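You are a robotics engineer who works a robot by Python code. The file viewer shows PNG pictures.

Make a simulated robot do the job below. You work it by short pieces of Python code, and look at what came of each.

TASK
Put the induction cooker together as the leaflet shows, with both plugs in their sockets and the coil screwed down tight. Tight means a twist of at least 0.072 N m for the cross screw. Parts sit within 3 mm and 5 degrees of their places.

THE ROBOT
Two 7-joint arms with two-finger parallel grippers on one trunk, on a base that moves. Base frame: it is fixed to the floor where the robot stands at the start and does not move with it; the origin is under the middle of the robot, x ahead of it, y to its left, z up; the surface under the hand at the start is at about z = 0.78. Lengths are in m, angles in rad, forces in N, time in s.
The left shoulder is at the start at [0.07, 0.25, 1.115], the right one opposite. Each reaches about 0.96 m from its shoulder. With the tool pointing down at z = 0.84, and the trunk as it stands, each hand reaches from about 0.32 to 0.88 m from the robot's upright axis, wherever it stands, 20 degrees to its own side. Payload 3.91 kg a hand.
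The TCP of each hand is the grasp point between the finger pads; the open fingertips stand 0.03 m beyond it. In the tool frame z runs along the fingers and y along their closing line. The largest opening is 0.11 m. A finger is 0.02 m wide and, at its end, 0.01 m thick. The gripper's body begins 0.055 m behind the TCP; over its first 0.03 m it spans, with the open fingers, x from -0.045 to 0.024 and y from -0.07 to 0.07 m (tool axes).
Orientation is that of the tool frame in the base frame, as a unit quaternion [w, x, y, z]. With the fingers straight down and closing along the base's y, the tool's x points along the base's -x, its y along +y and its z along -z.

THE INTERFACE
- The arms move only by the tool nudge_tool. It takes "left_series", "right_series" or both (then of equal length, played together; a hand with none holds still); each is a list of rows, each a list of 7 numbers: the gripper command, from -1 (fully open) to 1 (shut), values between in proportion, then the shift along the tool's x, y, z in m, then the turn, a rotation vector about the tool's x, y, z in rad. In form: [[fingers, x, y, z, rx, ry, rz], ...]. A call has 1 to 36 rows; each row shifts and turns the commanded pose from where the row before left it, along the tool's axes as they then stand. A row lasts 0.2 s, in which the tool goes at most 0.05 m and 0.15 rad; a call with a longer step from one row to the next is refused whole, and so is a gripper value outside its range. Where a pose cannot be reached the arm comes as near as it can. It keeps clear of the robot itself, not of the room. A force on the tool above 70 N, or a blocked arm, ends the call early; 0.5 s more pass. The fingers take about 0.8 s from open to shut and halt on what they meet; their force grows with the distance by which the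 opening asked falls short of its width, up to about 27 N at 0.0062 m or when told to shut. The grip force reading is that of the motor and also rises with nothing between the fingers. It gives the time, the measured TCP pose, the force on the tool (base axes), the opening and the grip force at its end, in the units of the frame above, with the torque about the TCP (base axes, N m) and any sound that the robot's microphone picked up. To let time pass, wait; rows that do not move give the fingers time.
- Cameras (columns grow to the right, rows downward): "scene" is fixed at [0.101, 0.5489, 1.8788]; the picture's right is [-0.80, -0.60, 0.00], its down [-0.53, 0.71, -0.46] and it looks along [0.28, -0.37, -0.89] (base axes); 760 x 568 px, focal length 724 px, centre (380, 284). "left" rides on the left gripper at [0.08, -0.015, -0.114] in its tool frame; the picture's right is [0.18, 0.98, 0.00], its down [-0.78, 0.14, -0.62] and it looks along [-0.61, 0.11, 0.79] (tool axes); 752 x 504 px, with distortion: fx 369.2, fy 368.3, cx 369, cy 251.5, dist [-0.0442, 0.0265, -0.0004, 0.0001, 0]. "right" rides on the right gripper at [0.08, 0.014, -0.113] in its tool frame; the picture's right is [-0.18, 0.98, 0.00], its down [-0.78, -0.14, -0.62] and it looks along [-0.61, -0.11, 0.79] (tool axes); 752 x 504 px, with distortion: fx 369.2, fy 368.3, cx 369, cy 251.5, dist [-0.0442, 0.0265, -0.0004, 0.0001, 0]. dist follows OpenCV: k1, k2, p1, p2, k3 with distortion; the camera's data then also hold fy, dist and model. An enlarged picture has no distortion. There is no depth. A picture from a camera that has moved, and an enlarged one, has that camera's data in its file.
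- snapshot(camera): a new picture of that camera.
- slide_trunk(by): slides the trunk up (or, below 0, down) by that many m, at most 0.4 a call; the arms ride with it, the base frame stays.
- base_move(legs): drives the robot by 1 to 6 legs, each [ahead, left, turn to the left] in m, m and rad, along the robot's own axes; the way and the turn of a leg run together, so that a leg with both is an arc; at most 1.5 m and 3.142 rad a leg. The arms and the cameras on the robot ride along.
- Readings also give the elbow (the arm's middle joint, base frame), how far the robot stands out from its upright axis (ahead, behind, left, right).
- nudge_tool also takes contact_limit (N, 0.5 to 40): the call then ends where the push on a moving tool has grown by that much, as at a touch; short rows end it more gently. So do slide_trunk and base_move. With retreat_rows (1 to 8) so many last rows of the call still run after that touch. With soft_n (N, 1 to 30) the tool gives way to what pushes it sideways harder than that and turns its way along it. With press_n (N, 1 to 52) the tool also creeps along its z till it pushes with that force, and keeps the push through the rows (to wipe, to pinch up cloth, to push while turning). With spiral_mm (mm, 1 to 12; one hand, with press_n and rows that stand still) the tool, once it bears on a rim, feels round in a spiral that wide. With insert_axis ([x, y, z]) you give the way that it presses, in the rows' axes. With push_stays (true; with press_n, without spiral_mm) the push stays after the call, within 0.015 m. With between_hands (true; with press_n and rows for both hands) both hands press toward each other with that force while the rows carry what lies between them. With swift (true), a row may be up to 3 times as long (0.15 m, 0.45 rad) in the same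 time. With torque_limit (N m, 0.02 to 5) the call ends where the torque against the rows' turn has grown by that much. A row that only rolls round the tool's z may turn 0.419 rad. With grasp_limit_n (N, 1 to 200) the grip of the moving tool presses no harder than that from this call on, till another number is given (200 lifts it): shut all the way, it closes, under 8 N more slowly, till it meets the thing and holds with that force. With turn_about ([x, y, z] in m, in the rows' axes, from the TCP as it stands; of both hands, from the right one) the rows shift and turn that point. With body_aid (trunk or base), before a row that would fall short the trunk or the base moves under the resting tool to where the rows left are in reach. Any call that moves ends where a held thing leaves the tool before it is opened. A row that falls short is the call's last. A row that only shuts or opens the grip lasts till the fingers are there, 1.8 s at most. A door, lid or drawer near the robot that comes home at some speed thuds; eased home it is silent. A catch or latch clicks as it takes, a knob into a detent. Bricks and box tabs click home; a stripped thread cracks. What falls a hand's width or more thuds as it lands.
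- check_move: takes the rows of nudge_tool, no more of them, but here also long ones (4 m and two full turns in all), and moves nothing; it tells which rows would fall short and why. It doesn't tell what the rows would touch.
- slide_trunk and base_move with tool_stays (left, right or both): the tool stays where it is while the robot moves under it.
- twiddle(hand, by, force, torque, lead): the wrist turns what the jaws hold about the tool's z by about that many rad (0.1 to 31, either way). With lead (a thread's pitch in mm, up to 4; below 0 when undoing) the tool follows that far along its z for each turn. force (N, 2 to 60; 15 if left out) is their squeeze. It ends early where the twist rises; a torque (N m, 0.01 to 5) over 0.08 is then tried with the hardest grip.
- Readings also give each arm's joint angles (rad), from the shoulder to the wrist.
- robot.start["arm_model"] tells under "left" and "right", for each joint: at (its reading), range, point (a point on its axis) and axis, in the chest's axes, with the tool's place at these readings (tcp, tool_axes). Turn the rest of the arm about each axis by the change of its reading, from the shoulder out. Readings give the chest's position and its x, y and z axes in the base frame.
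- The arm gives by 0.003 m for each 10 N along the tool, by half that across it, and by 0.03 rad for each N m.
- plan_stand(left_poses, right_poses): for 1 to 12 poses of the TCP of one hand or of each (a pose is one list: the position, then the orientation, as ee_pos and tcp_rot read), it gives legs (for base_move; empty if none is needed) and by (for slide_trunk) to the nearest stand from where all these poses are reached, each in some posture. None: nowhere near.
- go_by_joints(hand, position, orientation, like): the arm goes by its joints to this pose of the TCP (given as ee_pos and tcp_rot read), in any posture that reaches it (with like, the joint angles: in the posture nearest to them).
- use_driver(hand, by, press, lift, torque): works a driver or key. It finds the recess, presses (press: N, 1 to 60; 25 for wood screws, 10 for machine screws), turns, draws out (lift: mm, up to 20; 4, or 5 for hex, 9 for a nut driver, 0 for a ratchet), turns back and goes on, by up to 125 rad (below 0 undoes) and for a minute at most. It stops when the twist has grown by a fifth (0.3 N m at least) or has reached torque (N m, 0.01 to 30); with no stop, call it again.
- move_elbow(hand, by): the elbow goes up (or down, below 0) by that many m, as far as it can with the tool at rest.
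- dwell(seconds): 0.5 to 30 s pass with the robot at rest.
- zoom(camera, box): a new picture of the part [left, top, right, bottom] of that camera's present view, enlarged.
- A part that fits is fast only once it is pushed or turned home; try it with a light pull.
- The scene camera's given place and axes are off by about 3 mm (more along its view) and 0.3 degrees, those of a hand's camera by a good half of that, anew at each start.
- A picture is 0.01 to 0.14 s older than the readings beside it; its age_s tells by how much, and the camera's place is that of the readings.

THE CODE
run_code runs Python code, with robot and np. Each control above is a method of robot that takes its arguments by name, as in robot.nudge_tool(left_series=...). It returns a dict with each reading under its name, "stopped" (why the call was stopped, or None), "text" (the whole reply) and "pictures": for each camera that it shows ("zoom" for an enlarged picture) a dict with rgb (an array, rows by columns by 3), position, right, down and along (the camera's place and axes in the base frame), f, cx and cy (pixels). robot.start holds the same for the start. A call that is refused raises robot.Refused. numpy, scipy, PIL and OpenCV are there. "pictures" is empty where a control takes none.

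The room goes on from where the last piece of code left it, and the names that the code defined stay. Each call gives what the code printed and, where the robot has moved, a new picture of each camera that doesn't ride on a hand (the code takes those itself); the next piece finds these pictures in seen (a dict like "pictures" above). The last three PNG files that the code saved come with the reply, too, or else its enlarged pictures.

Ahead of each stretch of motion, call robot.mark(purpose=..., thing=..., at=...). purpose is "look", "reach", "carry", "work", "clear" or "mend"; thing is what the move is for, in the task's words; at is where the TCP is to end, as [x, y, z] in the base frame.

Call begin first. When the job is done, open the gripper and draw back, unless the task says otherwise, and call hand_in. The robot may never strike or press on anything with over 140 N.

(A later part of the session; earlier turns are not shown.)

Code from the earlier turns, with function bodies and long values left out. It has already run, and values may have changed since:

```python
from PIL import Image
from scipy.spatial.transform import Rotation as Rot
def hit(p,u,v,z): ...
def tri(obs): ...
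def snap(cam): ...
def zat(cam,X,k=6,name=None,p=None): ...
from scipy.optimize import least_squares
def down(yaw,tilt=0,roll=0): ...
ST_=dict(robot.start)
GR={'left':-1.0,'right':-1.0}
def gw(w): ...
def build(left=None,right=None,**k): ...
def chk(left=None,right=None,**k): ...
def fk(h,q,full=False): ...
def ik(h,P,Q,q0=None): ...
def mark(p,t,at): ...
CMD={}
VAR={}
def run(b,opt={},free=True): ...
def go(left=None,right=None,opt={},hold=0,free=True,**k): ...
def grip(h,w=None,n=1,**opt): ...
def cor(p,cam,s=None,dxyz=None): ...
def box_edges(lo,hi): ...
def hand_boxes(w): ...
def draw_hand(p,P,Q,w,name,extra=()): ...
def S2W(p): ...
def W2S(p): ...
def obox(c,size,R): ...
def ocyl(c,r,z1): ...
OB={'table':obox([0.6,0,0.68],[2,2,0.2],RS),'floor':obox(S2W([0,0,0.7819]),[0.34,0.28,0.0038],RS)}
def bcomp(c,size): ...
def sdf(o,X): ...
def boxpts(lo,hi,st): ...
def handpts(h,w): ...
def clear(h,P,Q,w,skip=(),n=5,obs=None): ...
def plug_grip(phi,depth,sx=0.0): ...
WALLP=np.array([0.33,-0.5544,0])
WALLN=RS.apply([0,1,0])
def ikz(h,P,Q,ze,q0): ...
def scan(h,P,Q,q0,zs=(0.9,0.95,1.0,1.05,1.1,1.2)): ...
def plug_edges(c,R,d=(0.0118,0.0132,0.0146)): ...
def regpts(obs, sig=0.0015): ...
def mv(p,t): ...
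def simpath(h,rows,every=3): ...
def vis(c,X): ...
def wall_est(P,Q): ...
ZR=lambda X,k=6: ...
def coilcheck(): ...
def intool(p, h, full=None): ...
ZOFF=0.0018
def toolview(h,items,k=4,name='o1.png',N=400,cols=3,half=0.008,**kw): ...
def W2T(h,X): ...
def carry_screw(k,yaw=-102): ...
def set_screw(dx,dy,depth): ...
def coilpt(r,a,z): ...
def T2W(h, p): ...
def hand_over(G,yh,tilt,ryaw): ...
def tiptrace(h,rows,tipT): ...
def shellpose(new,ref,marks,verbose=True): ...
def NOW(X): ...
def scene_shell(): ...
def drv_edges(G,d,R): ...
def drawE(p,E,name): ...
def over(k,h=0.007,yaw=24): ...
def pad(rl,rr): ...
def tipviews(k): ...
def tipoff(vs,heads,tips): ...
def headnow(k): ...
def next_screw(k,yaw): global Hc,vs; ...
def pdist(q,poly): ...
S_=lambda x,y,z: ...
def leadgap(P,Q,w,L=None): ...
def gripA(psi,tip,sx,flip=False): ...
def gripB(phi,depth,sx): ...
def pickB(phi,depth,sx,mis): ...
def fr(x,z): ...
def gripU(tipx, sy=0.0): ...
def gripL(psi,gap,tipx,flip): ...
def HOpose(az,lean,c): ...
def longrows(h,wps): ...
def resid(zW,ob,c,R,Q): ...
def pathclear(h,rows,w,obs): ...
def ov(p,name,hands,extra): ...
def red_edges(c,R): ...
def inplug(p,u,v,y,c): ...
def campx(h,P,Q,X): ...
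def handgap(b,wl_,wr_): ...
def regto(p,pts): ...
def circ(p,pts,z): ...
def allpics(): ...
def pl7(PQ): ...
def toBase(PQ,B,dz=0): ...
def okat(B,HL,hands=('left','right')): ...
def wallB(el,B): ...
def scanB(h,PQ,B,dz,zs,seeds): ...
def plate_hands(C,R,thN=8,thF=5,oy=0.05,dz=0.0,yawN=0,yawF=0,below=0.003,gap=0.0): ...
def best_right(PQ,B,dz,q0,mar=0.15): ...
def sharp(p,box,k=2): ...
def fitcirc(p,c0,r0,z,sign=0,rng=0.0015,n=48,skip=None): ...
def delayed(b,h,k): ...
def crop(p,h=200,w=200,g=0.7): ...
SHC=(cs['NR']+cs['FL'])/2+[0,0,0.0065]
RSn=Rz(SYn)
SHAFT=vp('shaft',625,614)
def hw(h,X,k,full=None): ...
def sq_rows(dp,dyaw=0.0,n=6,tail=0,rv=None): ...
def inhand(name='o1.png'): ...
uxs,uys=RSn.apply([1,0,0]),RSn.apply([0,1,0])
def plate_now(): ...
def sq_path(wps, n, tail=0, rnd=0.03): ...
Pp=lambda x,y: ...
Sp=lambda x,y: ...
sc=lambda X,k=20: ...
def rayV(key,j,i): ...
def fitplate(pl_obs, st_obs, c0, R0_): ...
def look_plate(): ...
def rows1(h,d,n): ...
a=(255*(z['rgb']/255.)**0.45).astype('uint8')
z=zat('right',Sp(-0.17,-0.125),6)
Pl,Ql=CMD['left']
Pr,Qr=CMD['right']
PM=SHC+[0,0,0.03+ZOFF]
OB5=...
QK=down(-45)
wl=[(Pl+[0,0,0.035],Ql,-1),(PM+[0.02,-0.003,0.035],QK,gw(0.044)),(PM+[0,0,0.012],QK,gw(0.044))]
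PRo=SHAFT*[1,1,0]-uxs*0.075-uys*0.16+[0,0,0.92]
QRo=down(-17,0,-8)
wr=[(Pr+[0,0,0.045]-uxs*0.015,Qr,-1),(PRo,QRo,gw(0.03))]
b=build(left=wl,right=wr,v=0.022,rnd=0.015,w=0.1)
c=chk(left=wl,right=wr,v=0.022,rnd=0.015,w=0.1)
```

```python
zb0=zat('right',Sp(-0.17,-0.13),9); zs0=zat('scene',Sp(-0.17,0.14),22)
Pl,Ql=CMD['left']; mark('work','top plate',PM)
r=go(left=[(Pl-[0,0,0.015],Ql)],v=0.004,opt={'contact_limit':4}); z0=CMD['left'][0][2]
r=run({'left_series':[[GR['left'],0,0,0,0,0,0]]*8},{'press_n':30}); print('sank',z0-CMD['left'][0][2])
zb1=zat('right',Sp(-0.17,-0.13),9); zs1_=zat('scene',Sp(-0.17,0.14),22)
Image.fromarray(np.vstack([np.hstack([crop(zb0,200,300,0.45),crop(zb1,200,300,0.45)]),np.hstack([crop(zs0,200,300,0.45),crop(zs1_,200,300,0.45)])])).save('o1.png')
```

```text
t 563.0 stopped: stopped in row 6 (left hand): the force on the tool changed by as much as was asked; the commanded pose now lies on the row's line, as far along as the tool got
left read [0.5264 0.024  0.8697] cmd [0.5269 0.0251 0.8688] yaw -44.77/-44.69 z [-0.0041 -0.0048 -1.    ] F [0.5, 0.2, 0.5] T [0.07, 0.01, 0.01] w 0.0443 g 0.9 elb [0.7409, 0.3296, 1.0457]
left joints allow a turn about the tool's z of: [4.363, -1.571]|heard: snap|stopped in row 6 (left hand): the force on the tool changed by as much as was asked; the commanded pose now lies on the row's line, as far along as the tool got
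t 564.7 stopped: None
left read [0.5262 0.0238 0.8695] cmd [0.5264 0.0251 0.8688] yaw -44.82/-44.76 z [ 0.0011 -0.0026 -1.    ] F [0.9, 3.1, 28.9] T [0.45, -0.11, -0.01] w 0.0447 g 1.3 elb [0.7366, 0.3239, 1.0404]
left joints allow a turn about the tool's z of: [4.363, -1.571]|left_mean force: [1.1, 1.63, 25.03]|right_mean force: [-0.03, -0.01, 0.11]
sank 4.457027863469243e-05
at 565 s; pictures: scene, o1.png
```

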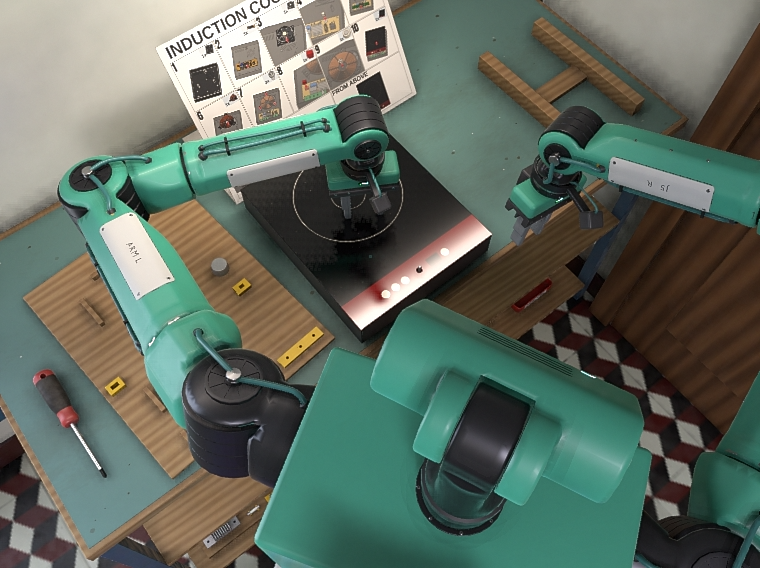

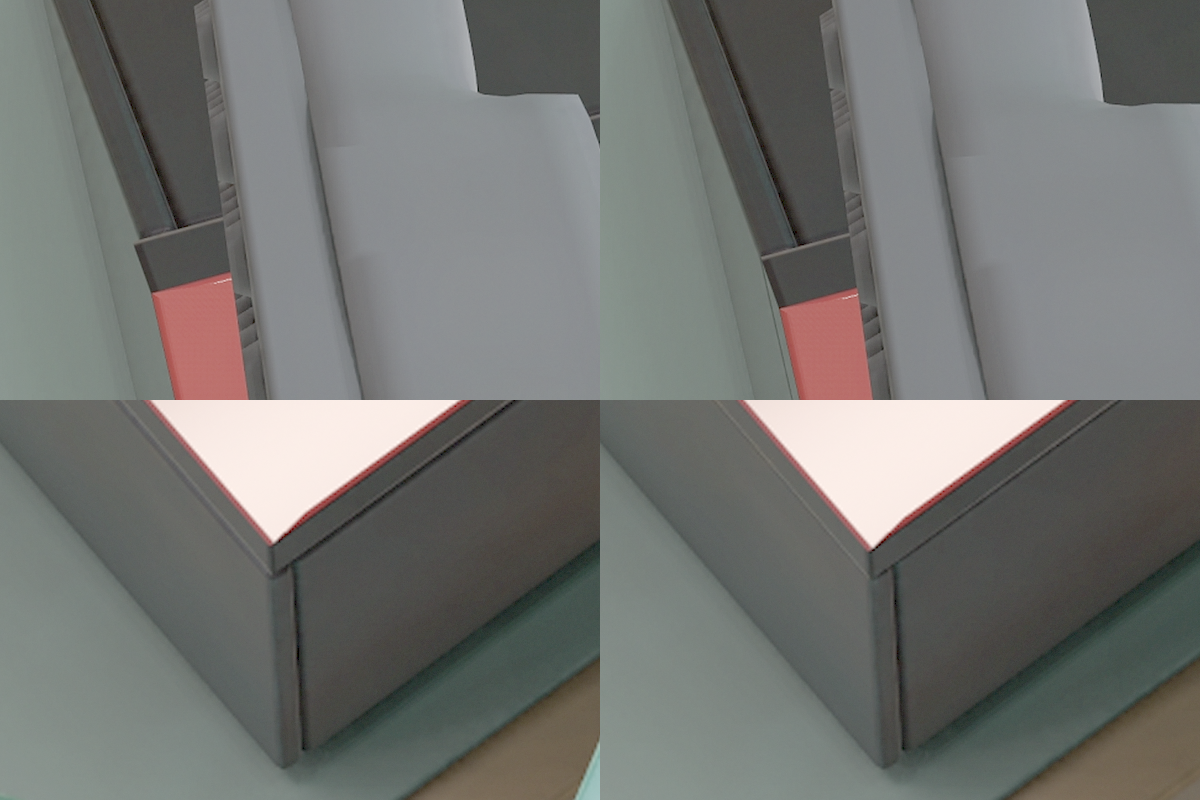

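```python
P,Q=CMD['left']; CMD['left']=(P-[0.0001,0.0004,0.0087],Q); VAR['left']=2.0; Pl,Ql=CMD['left']
KN=np.array([0.6735,0.2385,0.8022]); PKg=KN+[0,0,0.03-0.011+ZOFF]
wl=[(Pl+[0,0,0.05],Ql,gw(0.044)),(PKg+[-0.01,-0.015,0.085],QK,gw(0.044)),(PKg+[0,0,0.03],QK,gw(0.044))]
b=build(left=wl,v=0.022,rnd=0.02,w=0.1); simpath('left',b['left_series']); pathclear('left',b['left_series'],0.044,OB5); print(clear('left',PKg,QK,0.044,obs=OB5,n=3))
q,e=ik('left',PKg,QK); print(fk('left',q,True)[2][3],np.round(q,2))
c=chk(left=wl,v=0.022,rnd=0.02,w=0.1)
if 'every row' in c['text']:
    mark('reach','knob',PKg); r=go(left=wl,v=0.022,rnd=0.02,w=0.1)
    zLk=zat('left',KN,4.5); Image.fromarray(zLk['rgb']).save('o1.png')
    zRs=cor(zat('right',SHAFT-[0,0,0.007],10),'right'); zSs=cor(zat('scene',SHAFT-[0,0,0.007],22),'scene'); Image.fromarray(zRs['rgb']).save('o2.png'); Image.fromarray(zSs['rgb']).save('o3.png')
```

```text
elbow z min/end 1.044 1.128 wall min/end 0.958 1.214 ikerr 0.00 [ 1.14  1.67 -1.39  2.2   1.46 -1.35  1.02]
left [(0.6, 'fing', 'cooker'), (17.2, 'fing', 'cooker'), (36.9, 'fing', 'cooker'), (42.0, 'fing', 'cooker'), (41.9, 'fing', 'cooker'), (41.7, 'fing', 'cooker'), (41.5, 'fing', 'cooker'), (41.3, 'fing', 'cooker'), (41.2, 'fing', 'cooker'), (41.0, 'fing', 'cooker'), (40.8, 'fing', 'cooker'), (41.2, 'fing', 'cooker'), (48.2, 'fing', 'cooker'), (59.8, 'fing', 'cooker'), (64.2, 'fing', 'cooker'), (61.0, 'fing', 'table'), (47.8, 'fing', 'table'), (41.2, 'fing', 'table')]
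[(13.0, 'fing', 'table'), (47.0, 'body', 'cooker'), (65.1, 'fing', 'cooker')]
[0.7404 0.5861 1.1224] [ 1.14  1.65 -1.47  2.17  1.41 -1.28  1.03]
rows 18
every row is in reach
!! large residual left [ 0.0011  0.0001 -0.0065] [-0.0021  0.0015 -0.0049]
t 568.8 stopped: None
left read [0.6726 0.2382 0.8463] cmd [0.6744 0.2386 0.8477] yaw -45.28/-45.23 z [-0.0008 -0.0018 -1.    ] F [0.2, -0.2, 0.4] T [-0.02, 0.0, -0.03] w 0.0442 g 0.1 elb [0.7385, 0.5932, 1.131]
left joints allow a turn about the tool's z of: [4.014, -1.92]
at 569 s; pictures: scene, o1.png, o2.png, o3.png
```

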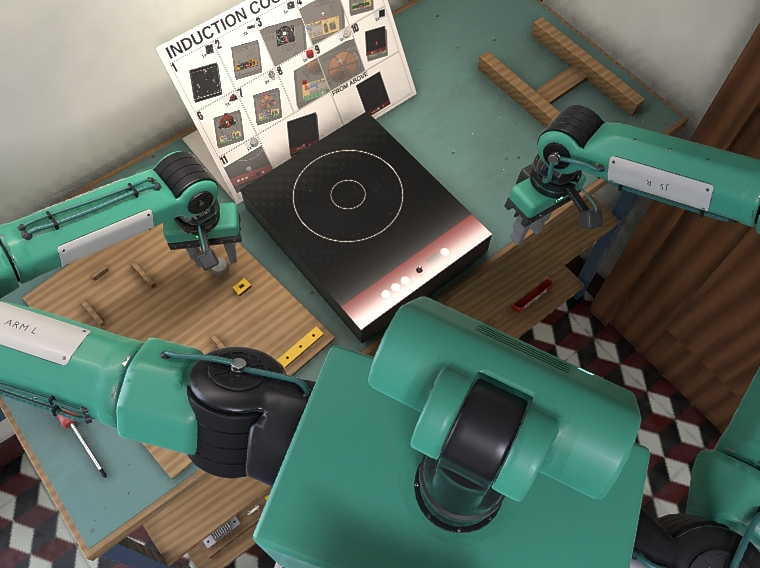

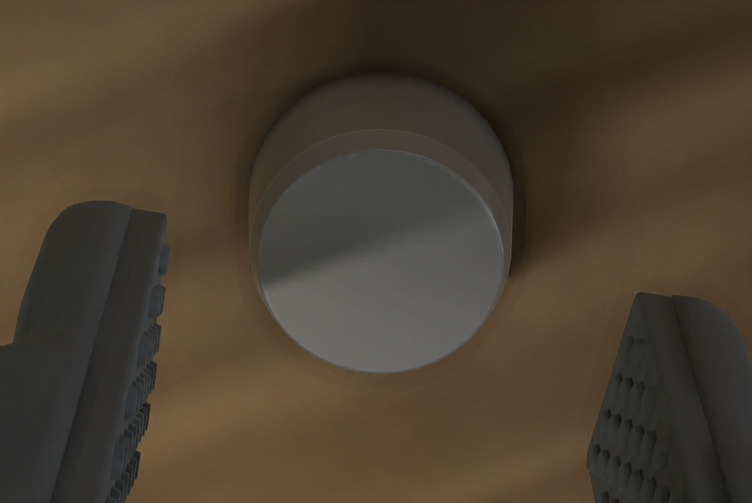

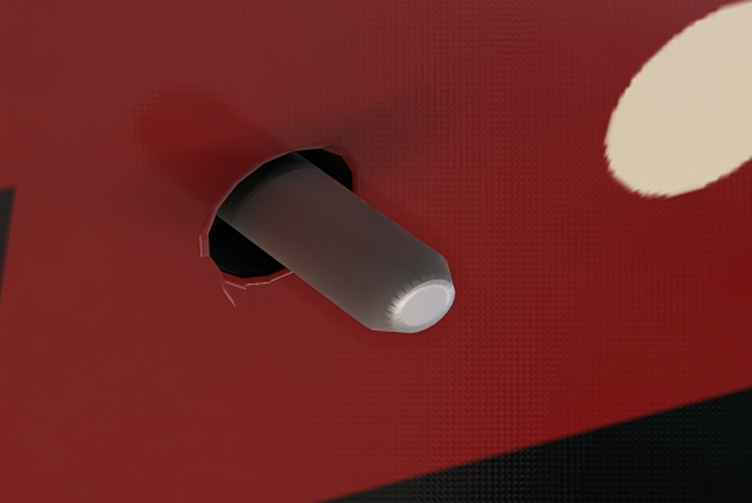

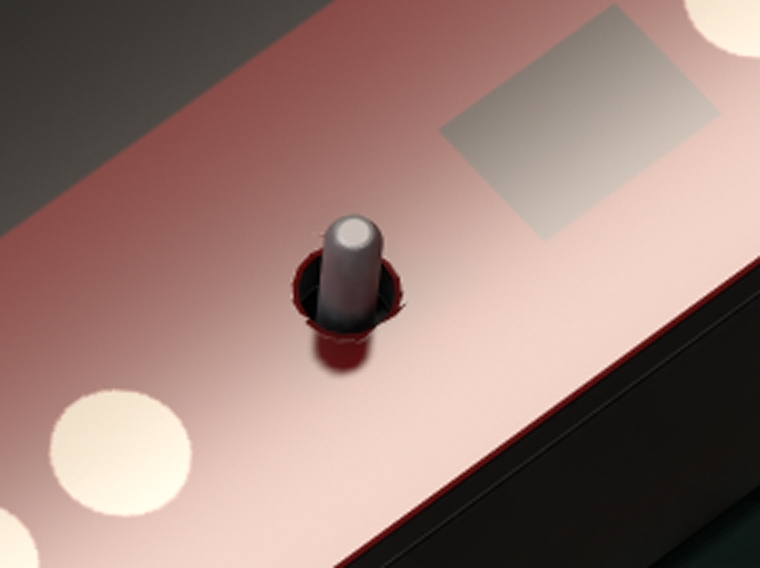

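```python
Pl,Ql=CMD['left']; zWl=T2W('left',intool(zLk,'left'))
for z in(0.801,0.8022,0.8035): print(z,fitcirc(zWl,hit(zWl,381,262,z),0.013,z,rng=0.0008))
zSk=cor(zat('scene',KN,14),'scene'); Image.fromarray(zSk['rgb']).save('o2.png')
ck=fitcirc(zWl,hit(zWl,381,262,0.8022),0.013,0.8022,rng=0.0008)[0]
print('shaft',hit(zSs,353,232,0.8505),tri([(zSs,353,232),(zRs,425,305)]),'hole',hit(zSs,347,292,0.836),tri([(zSs,347,292),(zRs,281,212)]))
PKg=np.array([ck[0],ck[1],0.8022+0.03-0.011+ZOFF]); print(PKg-Pl)
mark('reach','knob',PKg)
r=go(left=[(np.r_[PKg[:2],Pl[2]-0.008],Ql,gw(0.044)),(PKg,Ql,gw(0.040))],v=0.006,rnd=0.003)
zLk=zat('left',KN,4.5); Image.fromarray(zLk['rgb']).save('o1.png')
```

```text
0.801 (array([0.6733, 0.2381, 0.013 ]), 0.02754431854580259)
0.8022 (array([0.6728, 0.2385, 0.0129]), 0.03017084325161387)
0.8035 (array([0.6723, 0.2388, 0.0128]), 0.034426191730083794)
shaft [0.3849 0.0601 0.8505] (array([0.3852, 0.0597, 0.85  ]), [np.float64(0.1), np.float64(0.1)]) hole [0.3854 0.0593 0.836 ] (array([0.3855, 0.0593, 0.8362]), [np.float64(0.1), np.float64(0.1)])
[-0.0016 -0.0001 -0.0247]
t 570.2 stopped: None
left read [0.6718 0.2372 0.823 ] cmd [0.6729 0.238  0.8232] yaw -45.28/-45.25 z [-0.0026 -0.0011 -1.    ] F [0.0, -0.8, -0.1] T [0.03, -0.01, 0.02] w 0.0414 g 0.0 elb [0.7407, 0.5845, 1.1253]
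left joints allow a turn about the tool's z of: [4.014, -1.92]
at 570 s; pictures: scene, o2.png, o1.png
```

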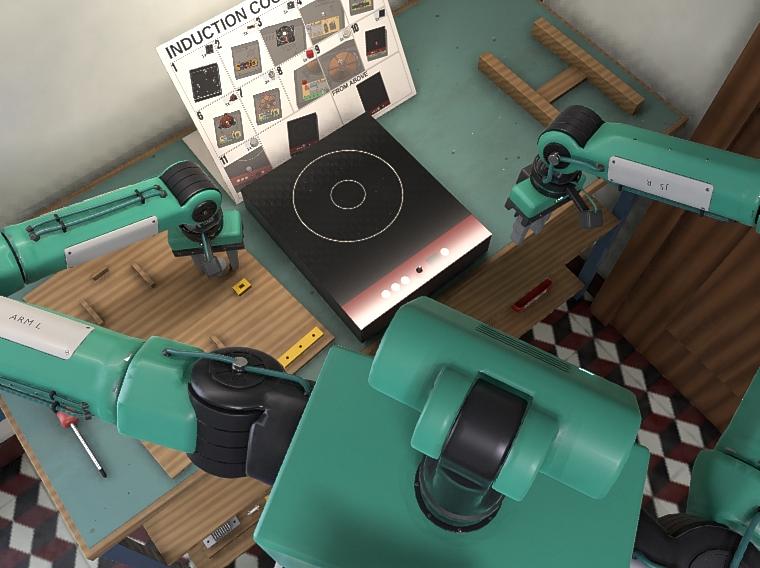

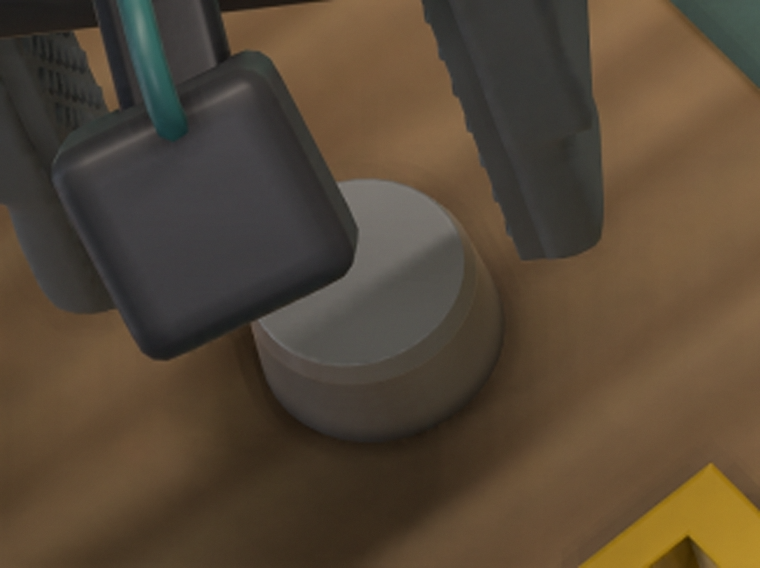

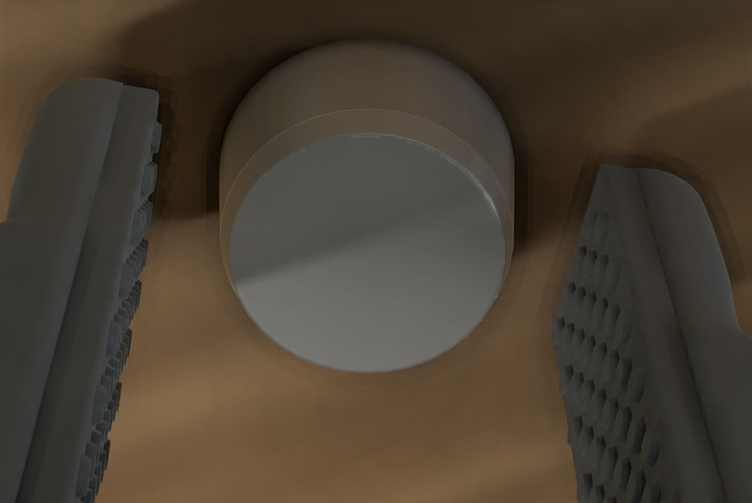

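```python
r=grip('left',None)
zLk=zat('left',KN,4.5); zT=intool(zLk,'left')
for z in(-0.019,-0.020,-0.021,-0.022): print(z,fitcirc(zT,hit(zT,368,253,z),0.013,z,rng=0.0008))
Pl,Ql=CMD['left']; SH2=np.array([0.385,0.0599,0.8505])
PKp=SH2+[0,0,0.012+0.0172+0.0195+ZOFF]; print(PKp)
wl=[(Pl+[0,0,0.095],Ql,1.0),(PKp+[0.012,0.008,0.022],Ql,1.0),(PKp,Ql,1.0)]
b=build(left=wl,v=0.025,rnd=0.03,w=0.1); simpath('left',b['left_series']); handgap(b,0.03,0.03); pathclear('left',b['left_series'],0.03,OB5)
c=chk(left=wl,v=0.025,rnd=0.03,w=0.1)
if 'every row' in c['text'] and 0.025<r['left_width']<0.031:
    mark('carry','knob',PKp-[0,0,0.026]); r=go(left=wl,v=0.025,rnd=0.03,w=0.1)
    XK=SH2+[0,0,0.008]
    zLk=zat('left',XK,4); zRk=cor(zat('right',XK,6),'right'); zSk=cor(zat('scene',XK,14),'scene')
    Image.fromarray(zLk['rgb']).save('o1.png'); Image.fromarray(zRk['rgb']).save('o2.png'); Image.fromarray(zSk['rgb']).save('o3.png')
```

```text
t 571.1 stopped: None
left read [0.6721 0.2372 0.8229] cmd [0.6729 0.238  0.8232] yaw -45.28/-45.25 z [-0.0063  0.0005 -1.    ] F [0.5, 0.9, 0.3] T [0.02, -0.02, 0.0] w 0.0275 g 27.0 elb [0.7407, 0.5845, 1.1253]
left joints allow a turn about the tool's z of: [4.014, -1.92]|left_mean force: [0.22, 0.07, 0.13]|right_mean force: [-0.13, 0.06, -0.05]
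-0.019 (array([-0.0017, -0.0002,  0.0129]), 0.047931049275336604)
-0.02 (array([-0.0011, -0.0001,  0.013 ]), 0.06016428843609329)
-0.021 (array([-0.0005, -0.    ,  0.0131]), 0.047052756428160245)
-0.022 (array([0.0001, 0.0001, 0.0132]), 0.04726295323949185)
[0.385  0.0599 0.901 ]
elbow z min/end 1.024 1.024 wall min/end 0.872 0.872 ikerr 0.00 [ 1.26  0.74 -1.28  2.17  1.42 -1.76  1.86]
hand gap [367, 364, 362, 360, 345, 322, 299, 276, 252, 229, 206, 183, 160, 137, 114, 91, 68, 45, 35, 30]
left [(20.8, 'fing', 'table'), (39.7, 'fing', 'table'), (63.4, 'fing', 'table'), (82.3, 'fing', 'cooker'), (81.5, 'fing', 'cooker'), (70.5, 'fing', 'cooker'), (60.4, 'fing', 'cooker'), (53.8, 'fing', 'cooker'), (52.1, 'fing', 'cooker'), (52.4, 'fing', 'cooker'), (52.7, 'fing', 'cooker'), (53.0, 'fing', 'cooker'), (53.3, 'fing', 'cooker'), (53.7, 'fing', 'cooker'), (54.0, 'fing', 'cooker'), (51.4, 'fing', 'shaft'), (40.9, 'fing', 'shaft'), (35.7, 'fing', 'shaft'), (26.1, 'fing', 'shaft'), (21.7, 'fing', 'shaft')]
rows 20
every row is in reach
t 575.7 stopped: None
left read [0.383  0.0598 0.9003] cmd [0.3846 0.0598 0.9008] yaw -45.28/-45.26 z [-0.0063  0.0005 -1.    ] F [0.2, -0.5, 0.1] T [-0.03, 0.03, -0.01] w 0.0275 g 26.6 elb [0.6993, 0.2452, 1.0339]
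left joints allow a turn about the tool's z of: [4.887, -1.047]
at 576 s; pictures: scene, o1.png, o2.png, o3.png
```

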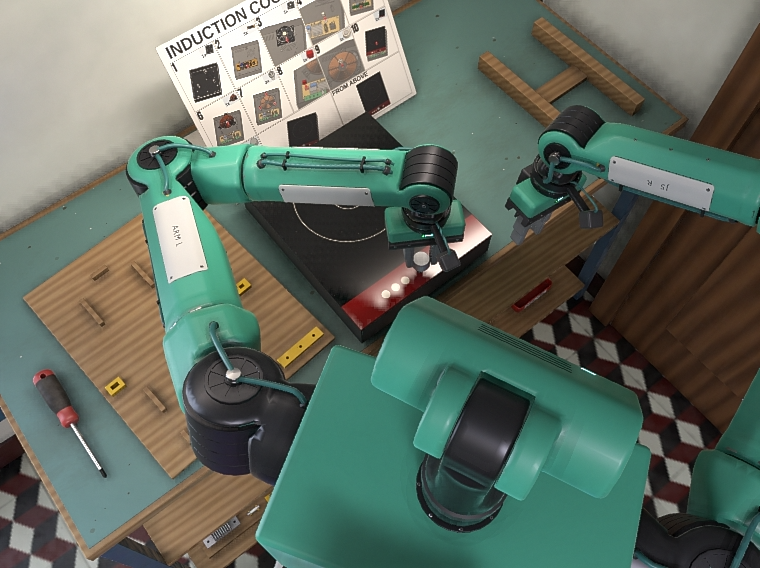

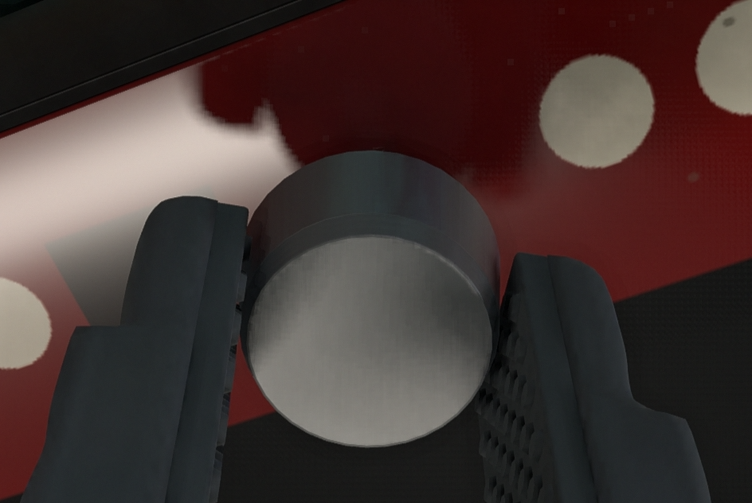

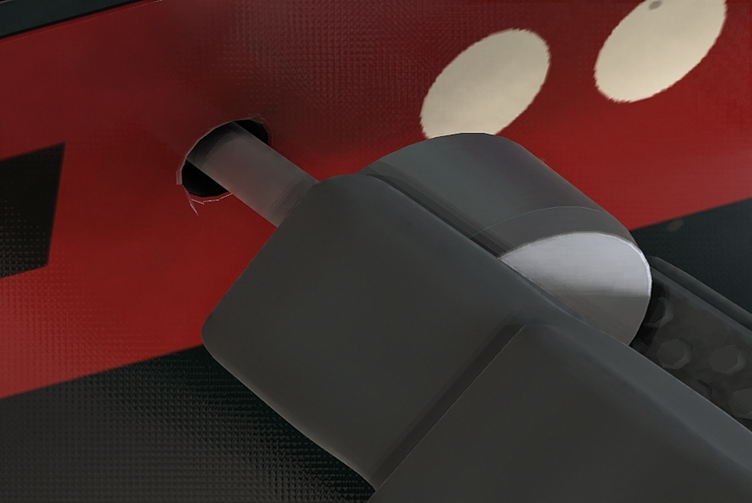

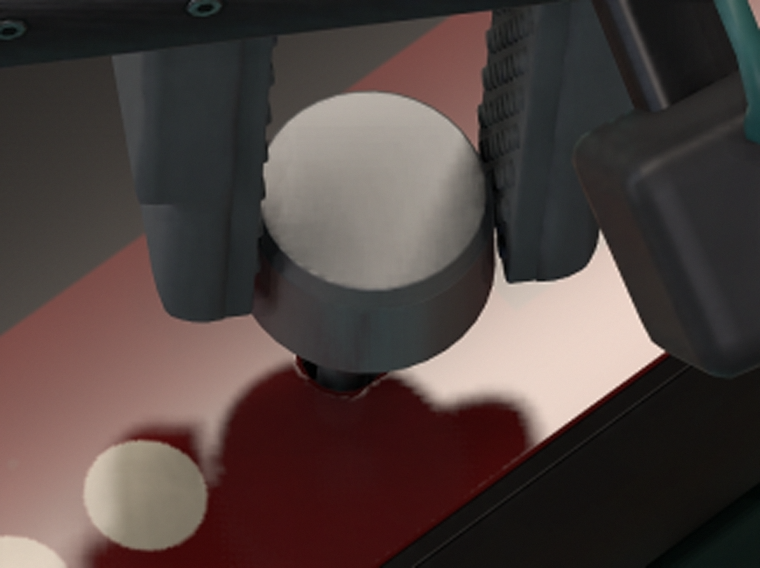

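```python
dot=fitcirc(zSk,hit(zSk,146,494,0.8362),0.007,0.8362,rng=0.001)[0]; print('dot',dot)
zWl=T2W('left',intool(zLk,'left')); dl=fitcirc(zWl,hit(zWl,597,111,0.8362),0.007,0.8362,rng=0.001)[0]; zl5=mv(zWl,np.r_[dot[:2]-dl[:2],0]); print('left',dl)
dr=fitcirc(zRk,hit(zRk,485,88,0.8362),0.007,0.8362,rng=0.001)[0]; zr5=mv(zRk,np.r_[dot[:2]-dr[:2],0]); print('right',dr,'hole by right',hit(zr5,225,160,0.8362))
for z in(0.877,0.878,0.879,0.880):
    a=fitcirc(zSk,hit(zSk,374,191,z),0.013,z,rng=0.0008)[0]; b=fitcirc(zl5,hit(zl5,370,341,z),0.013,z,rng=0.0008)[0]
    X=np.array([hit(zr5,u,v,z)[:2] for u,v in[(502,258),(550,236),(600,233),(640,251),(652,285),(645,320),(631,345)]]); s=least_squares(lambda c:np.linalg.norm(X-c,axis=1)-0.013,SH2[:2])
    print(z,'scene',a,'left',b,'right',s.x)
for z in(0.861,0.862): print('bottom',z,circ(zSk,[(256,317),(290,352),(330,369),(370,372),(420,362),(465,330),(490,288)],z),circ(zl5,[(250,222),(285,180),(330,156),(380,150),(430,163),(470,193),(495,240)],z))
```

```text
dot [0.3931 0.0882 0.0072]
left [0.393  0.0884 0.0072]
right [0.393  0.0882 0.0072] hole by right [0.3859 0.0592 0.8362]
0.877 scene [0.384  0.0592 0.0128] left [0.3847 0.0595 0.0131] right [0.3862 0.0615]
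0.878 scene [0.3837 0.0597 0.0128] left [0.3843 0.0599 0.013 ] right [0.385  0.0606]
0.879 scene [0.3834 0.0602 0.0128] left [0.3837 0.0602 0.0129] right [0.3838 0.0598]
0.88 scene [0.3831 0.0607 0.0128] left [0.3832 0.0606 0.0128] right [0.3827 0.059 ]
bottom 0.861 (array([0.3839, 0.0594]), np.float64(0.014745078240308313)) (array([0.3844, 0.0598]), np.float64(0.014875389967369076))
bottom 0.862 (array([0.3837, 0.0599]), np.float64(0.014730602086344222)) (array([0.3839, 0.0601]), np.float64(0.014777364024349555))
at 576 s; pictures: none, as the robot has not moved
```

```python
from PIL import Image
a=zat('right',XK,4); b=zat('scene',XK,6); c=snap('left')
Image.fromarray(a['rgb']).save('k_a.png'); Image.fromarray(b['rgb']).save('k_b.png'); Image.fromarray(c['rgb']).save('k_c.png')
```

```text
at 576 s; pictures: k_a.png, k_b.png, k_c.png
```

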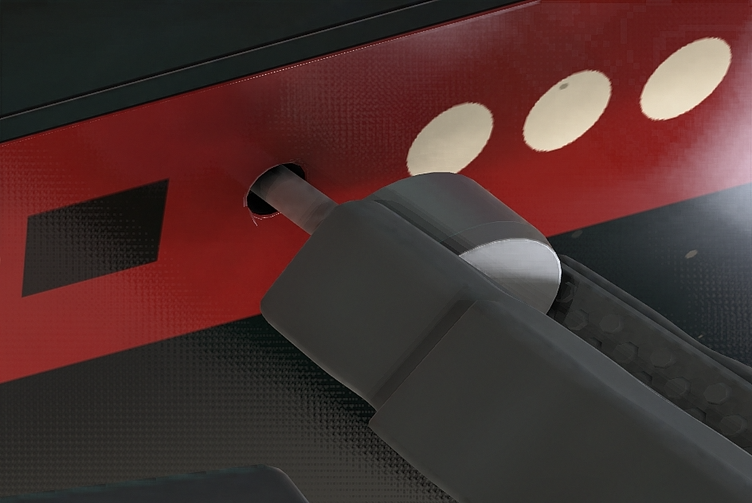

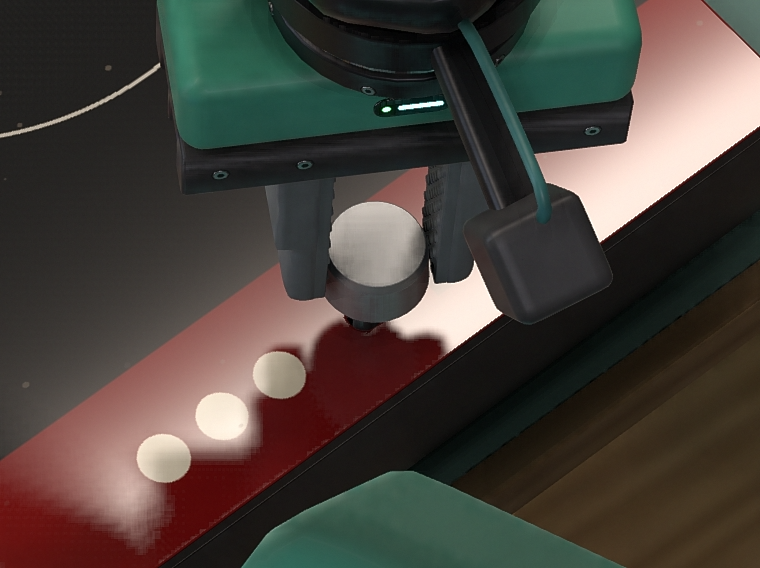

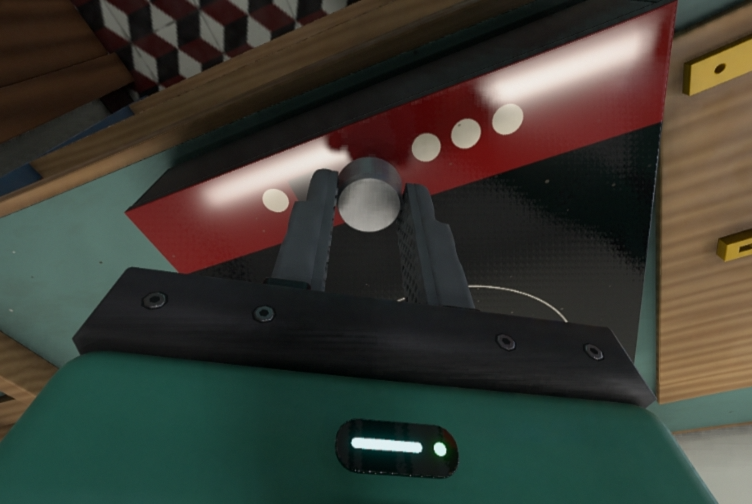

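```python
P0,Q0=CMD['left']
P1=P0+np.array([0.0013,-0.0002,-0.005]); P2=P1+np.array([0,0,-0.019])
mark('carry','grey knob',P2)
r=go(left=[(P1,Q0,1.0),(P2,Q0,1.0)],v=0.003,opt={'contact_limit':5},free=False)
a=zat('right',XK-np.array([0,0,0.008]),4); b=zat('scene',XK-np.array([0,0,0.008]),8)
Image.fromarray(a['rgb']).save('k_a.png'); Image.fromarray(b['rgb']).save('k_b.png')
```

```text
t 578.2 stopped: None
left read [0.3852 0.0592 0.8768] cmd [0.3859 0.0596 0.8768] yaw -45.28/-45.26 z [-0.0052 -0.0022 -1.    ] F [0.8, -0.9, -0.4] T [-0.04, -0.05, -0.03] w 0.0275 g 27.1 elb [0.6997, 0.252, 1.0239]
left joints allow a turn about the tool's z of: [4.887, -1.222]
at 578 s; pictures: scene, k_a.png, k_b.png
```

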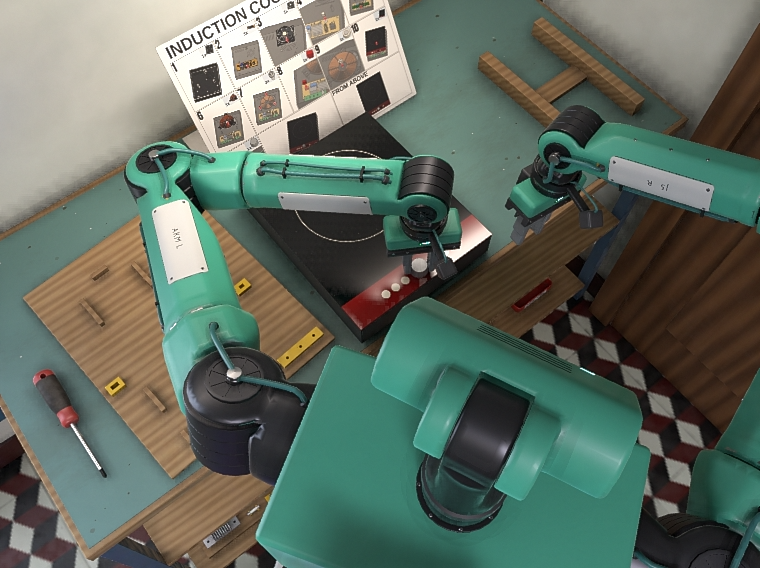

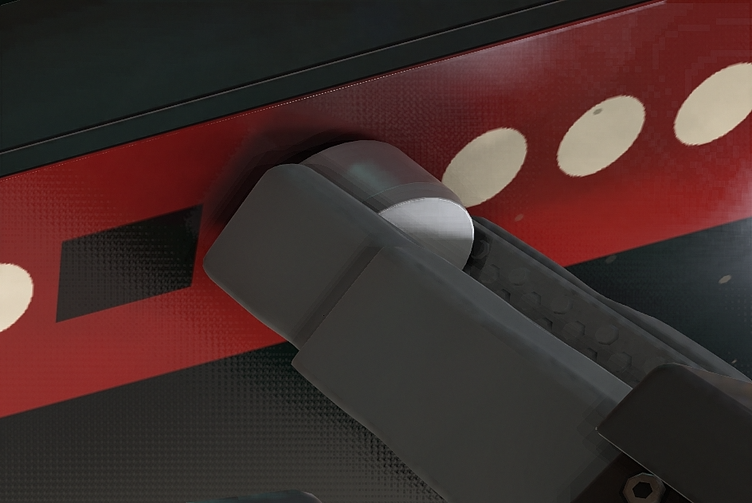

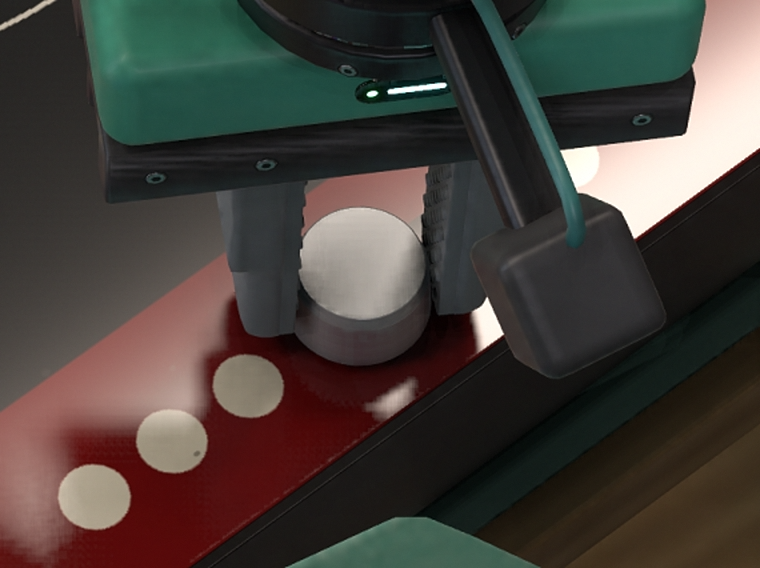

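```python
P0,Q0=CMD['left']
P2=P0+np.array([0,0,-0.006])
mark('work','grey knob',P2)
r=go(left=[(P2,Q0,1.0)],v=0.001,opt={'contact_limit':10},free=False)
print(r['text'])
a=zat('right',XK-np.array([0,0,0.012]),5); b=zat('scene',XK-np.array([0,0,0.008]),8)
Image.fromarray(a['rgb']).save('k_a.png'); Image.fromarray(b['rgb']).save('k_b.png')
```

```text
t 580.3 stopped: stopped in row 8 (left hand): the force on the tool changed by as much as was asked; the commanded pose now lies on the row's line, as far along as the tool got
left read [0.3866 0.0585 0.8767] cmd [0.387  0.0594 0.8758] yaw -45.28/-45.29 z [-0.0052 -0.0022 -1.    ] F [0.4, 0.3, 0.7] T [0.04, -0.02, 0.05] w 0.0275 g 27.2 elb [0.6998, 0.255, 1.0248]
left joints allow a turn about the tool's z of: [4.887, -1.222]|heard: snap|stopped in row 8 (left hand): the force on the tool changed by as much as was asked; the commanded pose now lies on the row's line, as far along as the tool got
t: 580.3
left_ee_pos: [0.3866, 0.0585, 0.8767]
left_tcp_rot: [-0.002, 0.385, 0.923, -0.002]
left_force: [0.4, 0.3, 0.7]
left_torque: [0.04, -0.02, 0.05]
left_width: 0.0275
left_gripper_force: 27.2
left_joint angles: [1.264, 0.752, -1.353, 2.176, 1.388, -1.696, 1.861]
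left_elbow: [0.6998, 0.255, 1.0248]
right_ee_pos: [0.2728, -0.075, 0.9179]
right_tcp_rot: [0.013, 0.15, 0.986, 0.068]
right_force: [0.6, -0.3, 0.0]
right_torque: [0.02, 0.02, 0.0]
right_width: 0.0301
right_gripper_force: 0.0
right_joint angles: [1.838, 0.305, -1.918, 1.674, -1.203, 1.241, -2.854]
right_elbow: [-0.0959, -0.089, 1.2086]
left joints allow a turn about the tool's z of: [4.887, -1.222]
trunk travel left (down, up): [-0.547, 0.393]
robot x, y, heading: [0.1058, 0.4453, -1.263]
stands out: [0.62, 0.29, 0.585, 0.426]
chest position: [0.1064, 0.4404, 1.112]
chest axes: [[0.303, -0.953, -0.004], [0.953, 0.303, -0.0006], [0.0018, -0.0036, 1.0]]
heard: snap
stops so far: 1
stopped in row 8 (left hand): the force on the tool changed by as much as was asked; the commanded pose now lies on the row's line, as far along as the tool got
at 580 s; pictures: scene, k_a.png, k_b.png
```

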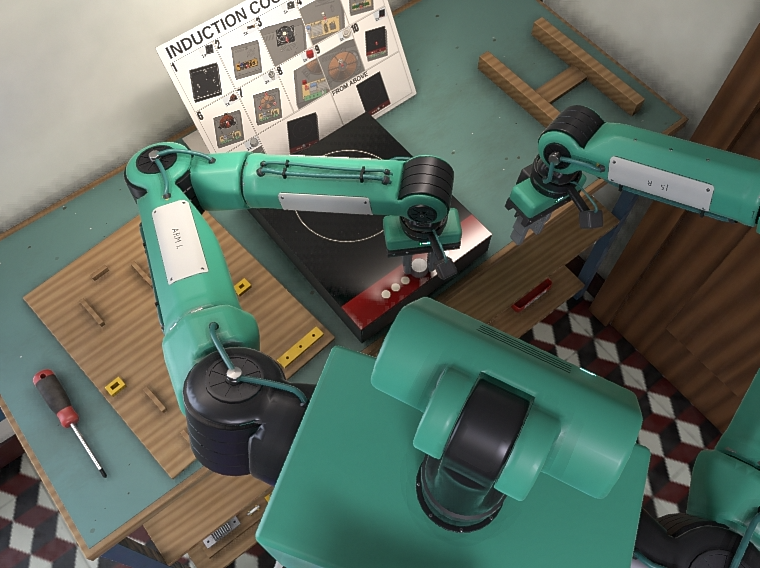

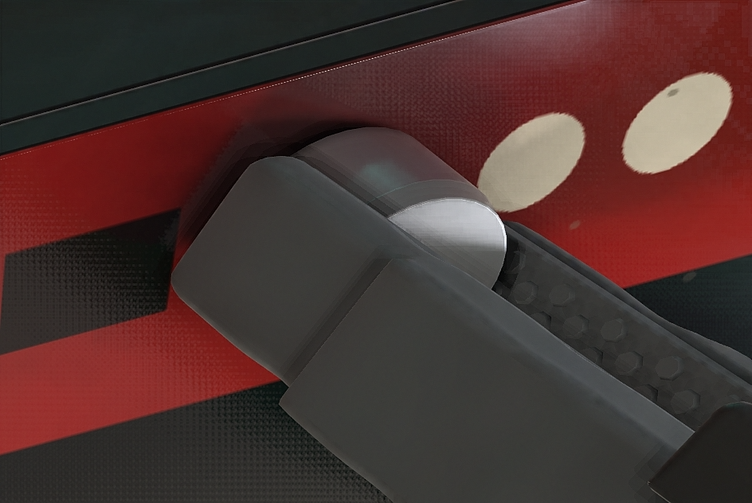

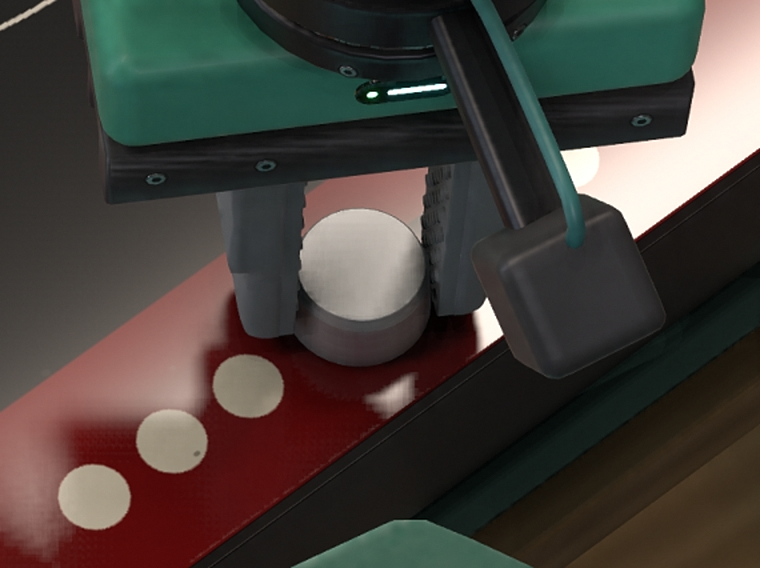

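```python
PL,QL=CMD['left']; PR,QR=CMD['right']
wl=[(PL+np.array([0,0,0.002]),QL,gw(0.045)),(PL+np.array([0,0,0.06]),QL,gw(0.06)),(PL+np.array([0.0,0.09,0.13]),QL,-1.0)]
wr=[(PR+np.array([-0.05,-0.03,0.06]),QR,-1.0)]
```

```text
at 580 s; pictures: none, as the robot has not moved
```

```python
wl=[(PL+np.array([0,0,0.06]),QL,gw(0.07)),(PL+np.array([-0.02,0.06,0.14]),QL,-1.0)]
wr=[(PR+np.array([-0.07,-0.03,0.07]),QR,-1.0)]
g0=GR['left']; GR['left']=gw(0.045)
b=build(wl,wr,v=0.025,rnd=0.02)
handgap(b,0.11,0.11)
print(robot.check_move(**b)['text'])
GR['left']=g0
```

```text
hand gap [39, 44, 53, 66, 82, 98, 115, 126, 132]
every row is in reach
at 580 s; pictures: scene
```

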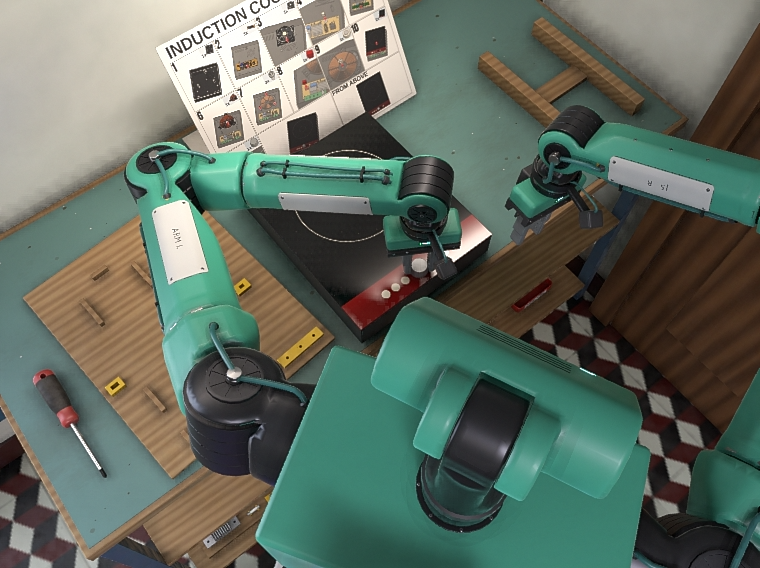

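```python
print(OB5)
try:
    pathclear('left',b['left_series'],0.11,OB5); pathclear('right',b['right_series'],0.11,OB5)
except Exception as e: print('err',e)
```

```text
{'leaflet': ('b', array([ 0.7613, -0.1024,  0.9105]), array([0.002, 0.21 , 0.15 ]), Rotation.from_matrix(array([[ 0.8445,  0.2558,  0.4706],
                            [-0.2234,  0.9667, -0.1245],
                            [-0.4868,  0.    ,  0.8735]]))), 'table': ('b', array([0.6 , 0.  , 0.68]), array([1. , 1. , 0.1]), Rotation.from_matrix(array([[ 0.9667,  0.2558,  0.    ],
                            [-0.2558,  0.9667, -0.    ],
                            [-0.    ,  0.    ,  1.    ]]))), 'cooker': ('b', array([0.5268, 0.0238, 0.808 ]), array([0.17 , 0.14 , 0.028]), Rotation.from_matrix(array([[ 0.9691,  0.2467,  0.    ],
                            [-0.2467,  0.9691, -0.    ],
                            [-0.    ,  0.    ,  1.    ]]))), 'shaft': ('c', array([0.385 , 0.0601]), 0.003, 0.851)}
left [(16.5, 'fing', 'cooker'), (34.4, 'fing', 'cooker'), (56.6, 'fing', 'cooker'), (77.4, 'fing', 'cooker'), (91.1, 'fing', 'shaft'), (106.2, 'fing', 'shaft'), (123.4, 'fing', 'shaft'), (135.6, 'fing', 'shaft'), (141.9, 'fing', 'shaft')]
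right [(75.7, 'fing', 'cooker'), (85.9, 'fing', 'cooker'), (98.7, 'fing', 'cooker'), (111.5, 'fing', 'cooker'), (124.3, 'fing', 'cooker'), (137.1, 'fing', 'cooker'), (149.9, 'fing', 'cooker'), (158.5, 'fing', 'cooker'), (162.9, 'fing', 'cooker')]
at 580 s; pictures: none, as the robot has not moved
```

```python
simpath('left',b['left_series']); simpath('right',b['right_series']); print(WALLP,WALLN)
for h in('left','right'):
    P,Q=CMD[h]; q=np.array(ST_[h+'_joint angles']); print(h,'now',fk(h,q,True)[2][3])
    for row in b[h+'_series']:
        P=P+Q.apply(row[1:4]);Q=Q*Rot.from_rotvec(row[4:7]); q,e=ik(h,P,Q,q)
    print(h,'end',fk(h,q,True)[2][3])
```

```text
elbow z min/end 1.028 1.097 wall min/end 0.862 0.862 ikerr 0.00 [ 1.49  0.75 -1.17  2.32  1.77 -1.85  2.06]
elbow z min/end 1.207 1.236 wall min/end 0.336 0.336 ikerr 0.00 [ 1.94  0.47 -1.88  1.72 -1.13  1.37 -2.97]
[ 0.33   -0.5544  0.    ] [0.2558 0.9667 0.    ]
left now [0.6984 0.2526 1.0246]
left end [0.7013 0.2393 1.0966]
right now [-0.0974 -0.0872  1.2075]
right end [-0.1674 -0.0756  1.236 ]
at 580 s; pictures: none, as the robot has not moved
```

```python
mark('clear','grey knob',wl[-1][0])
b2={'left_series':[[gw(0.045),0,0,0,0,0,0]]+b['left_series'],'right_series':[[GR['right'],0,0,0,0,0,0]]+b['right_series']}
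r=run(b2,{},True)
a=zat('scene',np.array([0.45,0.04,0.836]),2.5); c=zat('right',XK-np.array([0,0,0.012]),6); d=snap('left')
Image.fromarray(a['rgb']).save('k_a.png'); Image.fromarray(c['rgb']).save('k_b.png'); Image.fromarray(d['rgb']).save('k_c.png')
```

```text
t 583.1 stopped: None
left read [0.366  0.1191 1.0163] cmd [0.3667 0.1198 1.0155] yaw -45.39/-45.32 z [-0.0074  0.0031 -1.    ] F [0.3, -0.6, -0.3] T [0.01, 0.0, -0.03] w 0.1097 g 0.1 elb [0.7061, 0.2435, 1.1259]
right read [ 0.201  -0.1052  0.9878] cmd [ 0.2019 -0.1054  0.9884] yaw -17.31/-17.23 z [ 0.0444  0.1325 -0.9902] F [-0.4, 0.2, 0.2] T [-0.02, 0.03, -0.01] w 0.1094 g 0.1 elb [-0.1715, -0.0718, 1.2369]
left joints allow a turn about the tool's z of: [5.061, -0.873]|right joints allow a turn about the tool's z of: [6.283, 0.0]
at 583 s; pictures: scene, k_a.png, k_b.png, k_c.png
```

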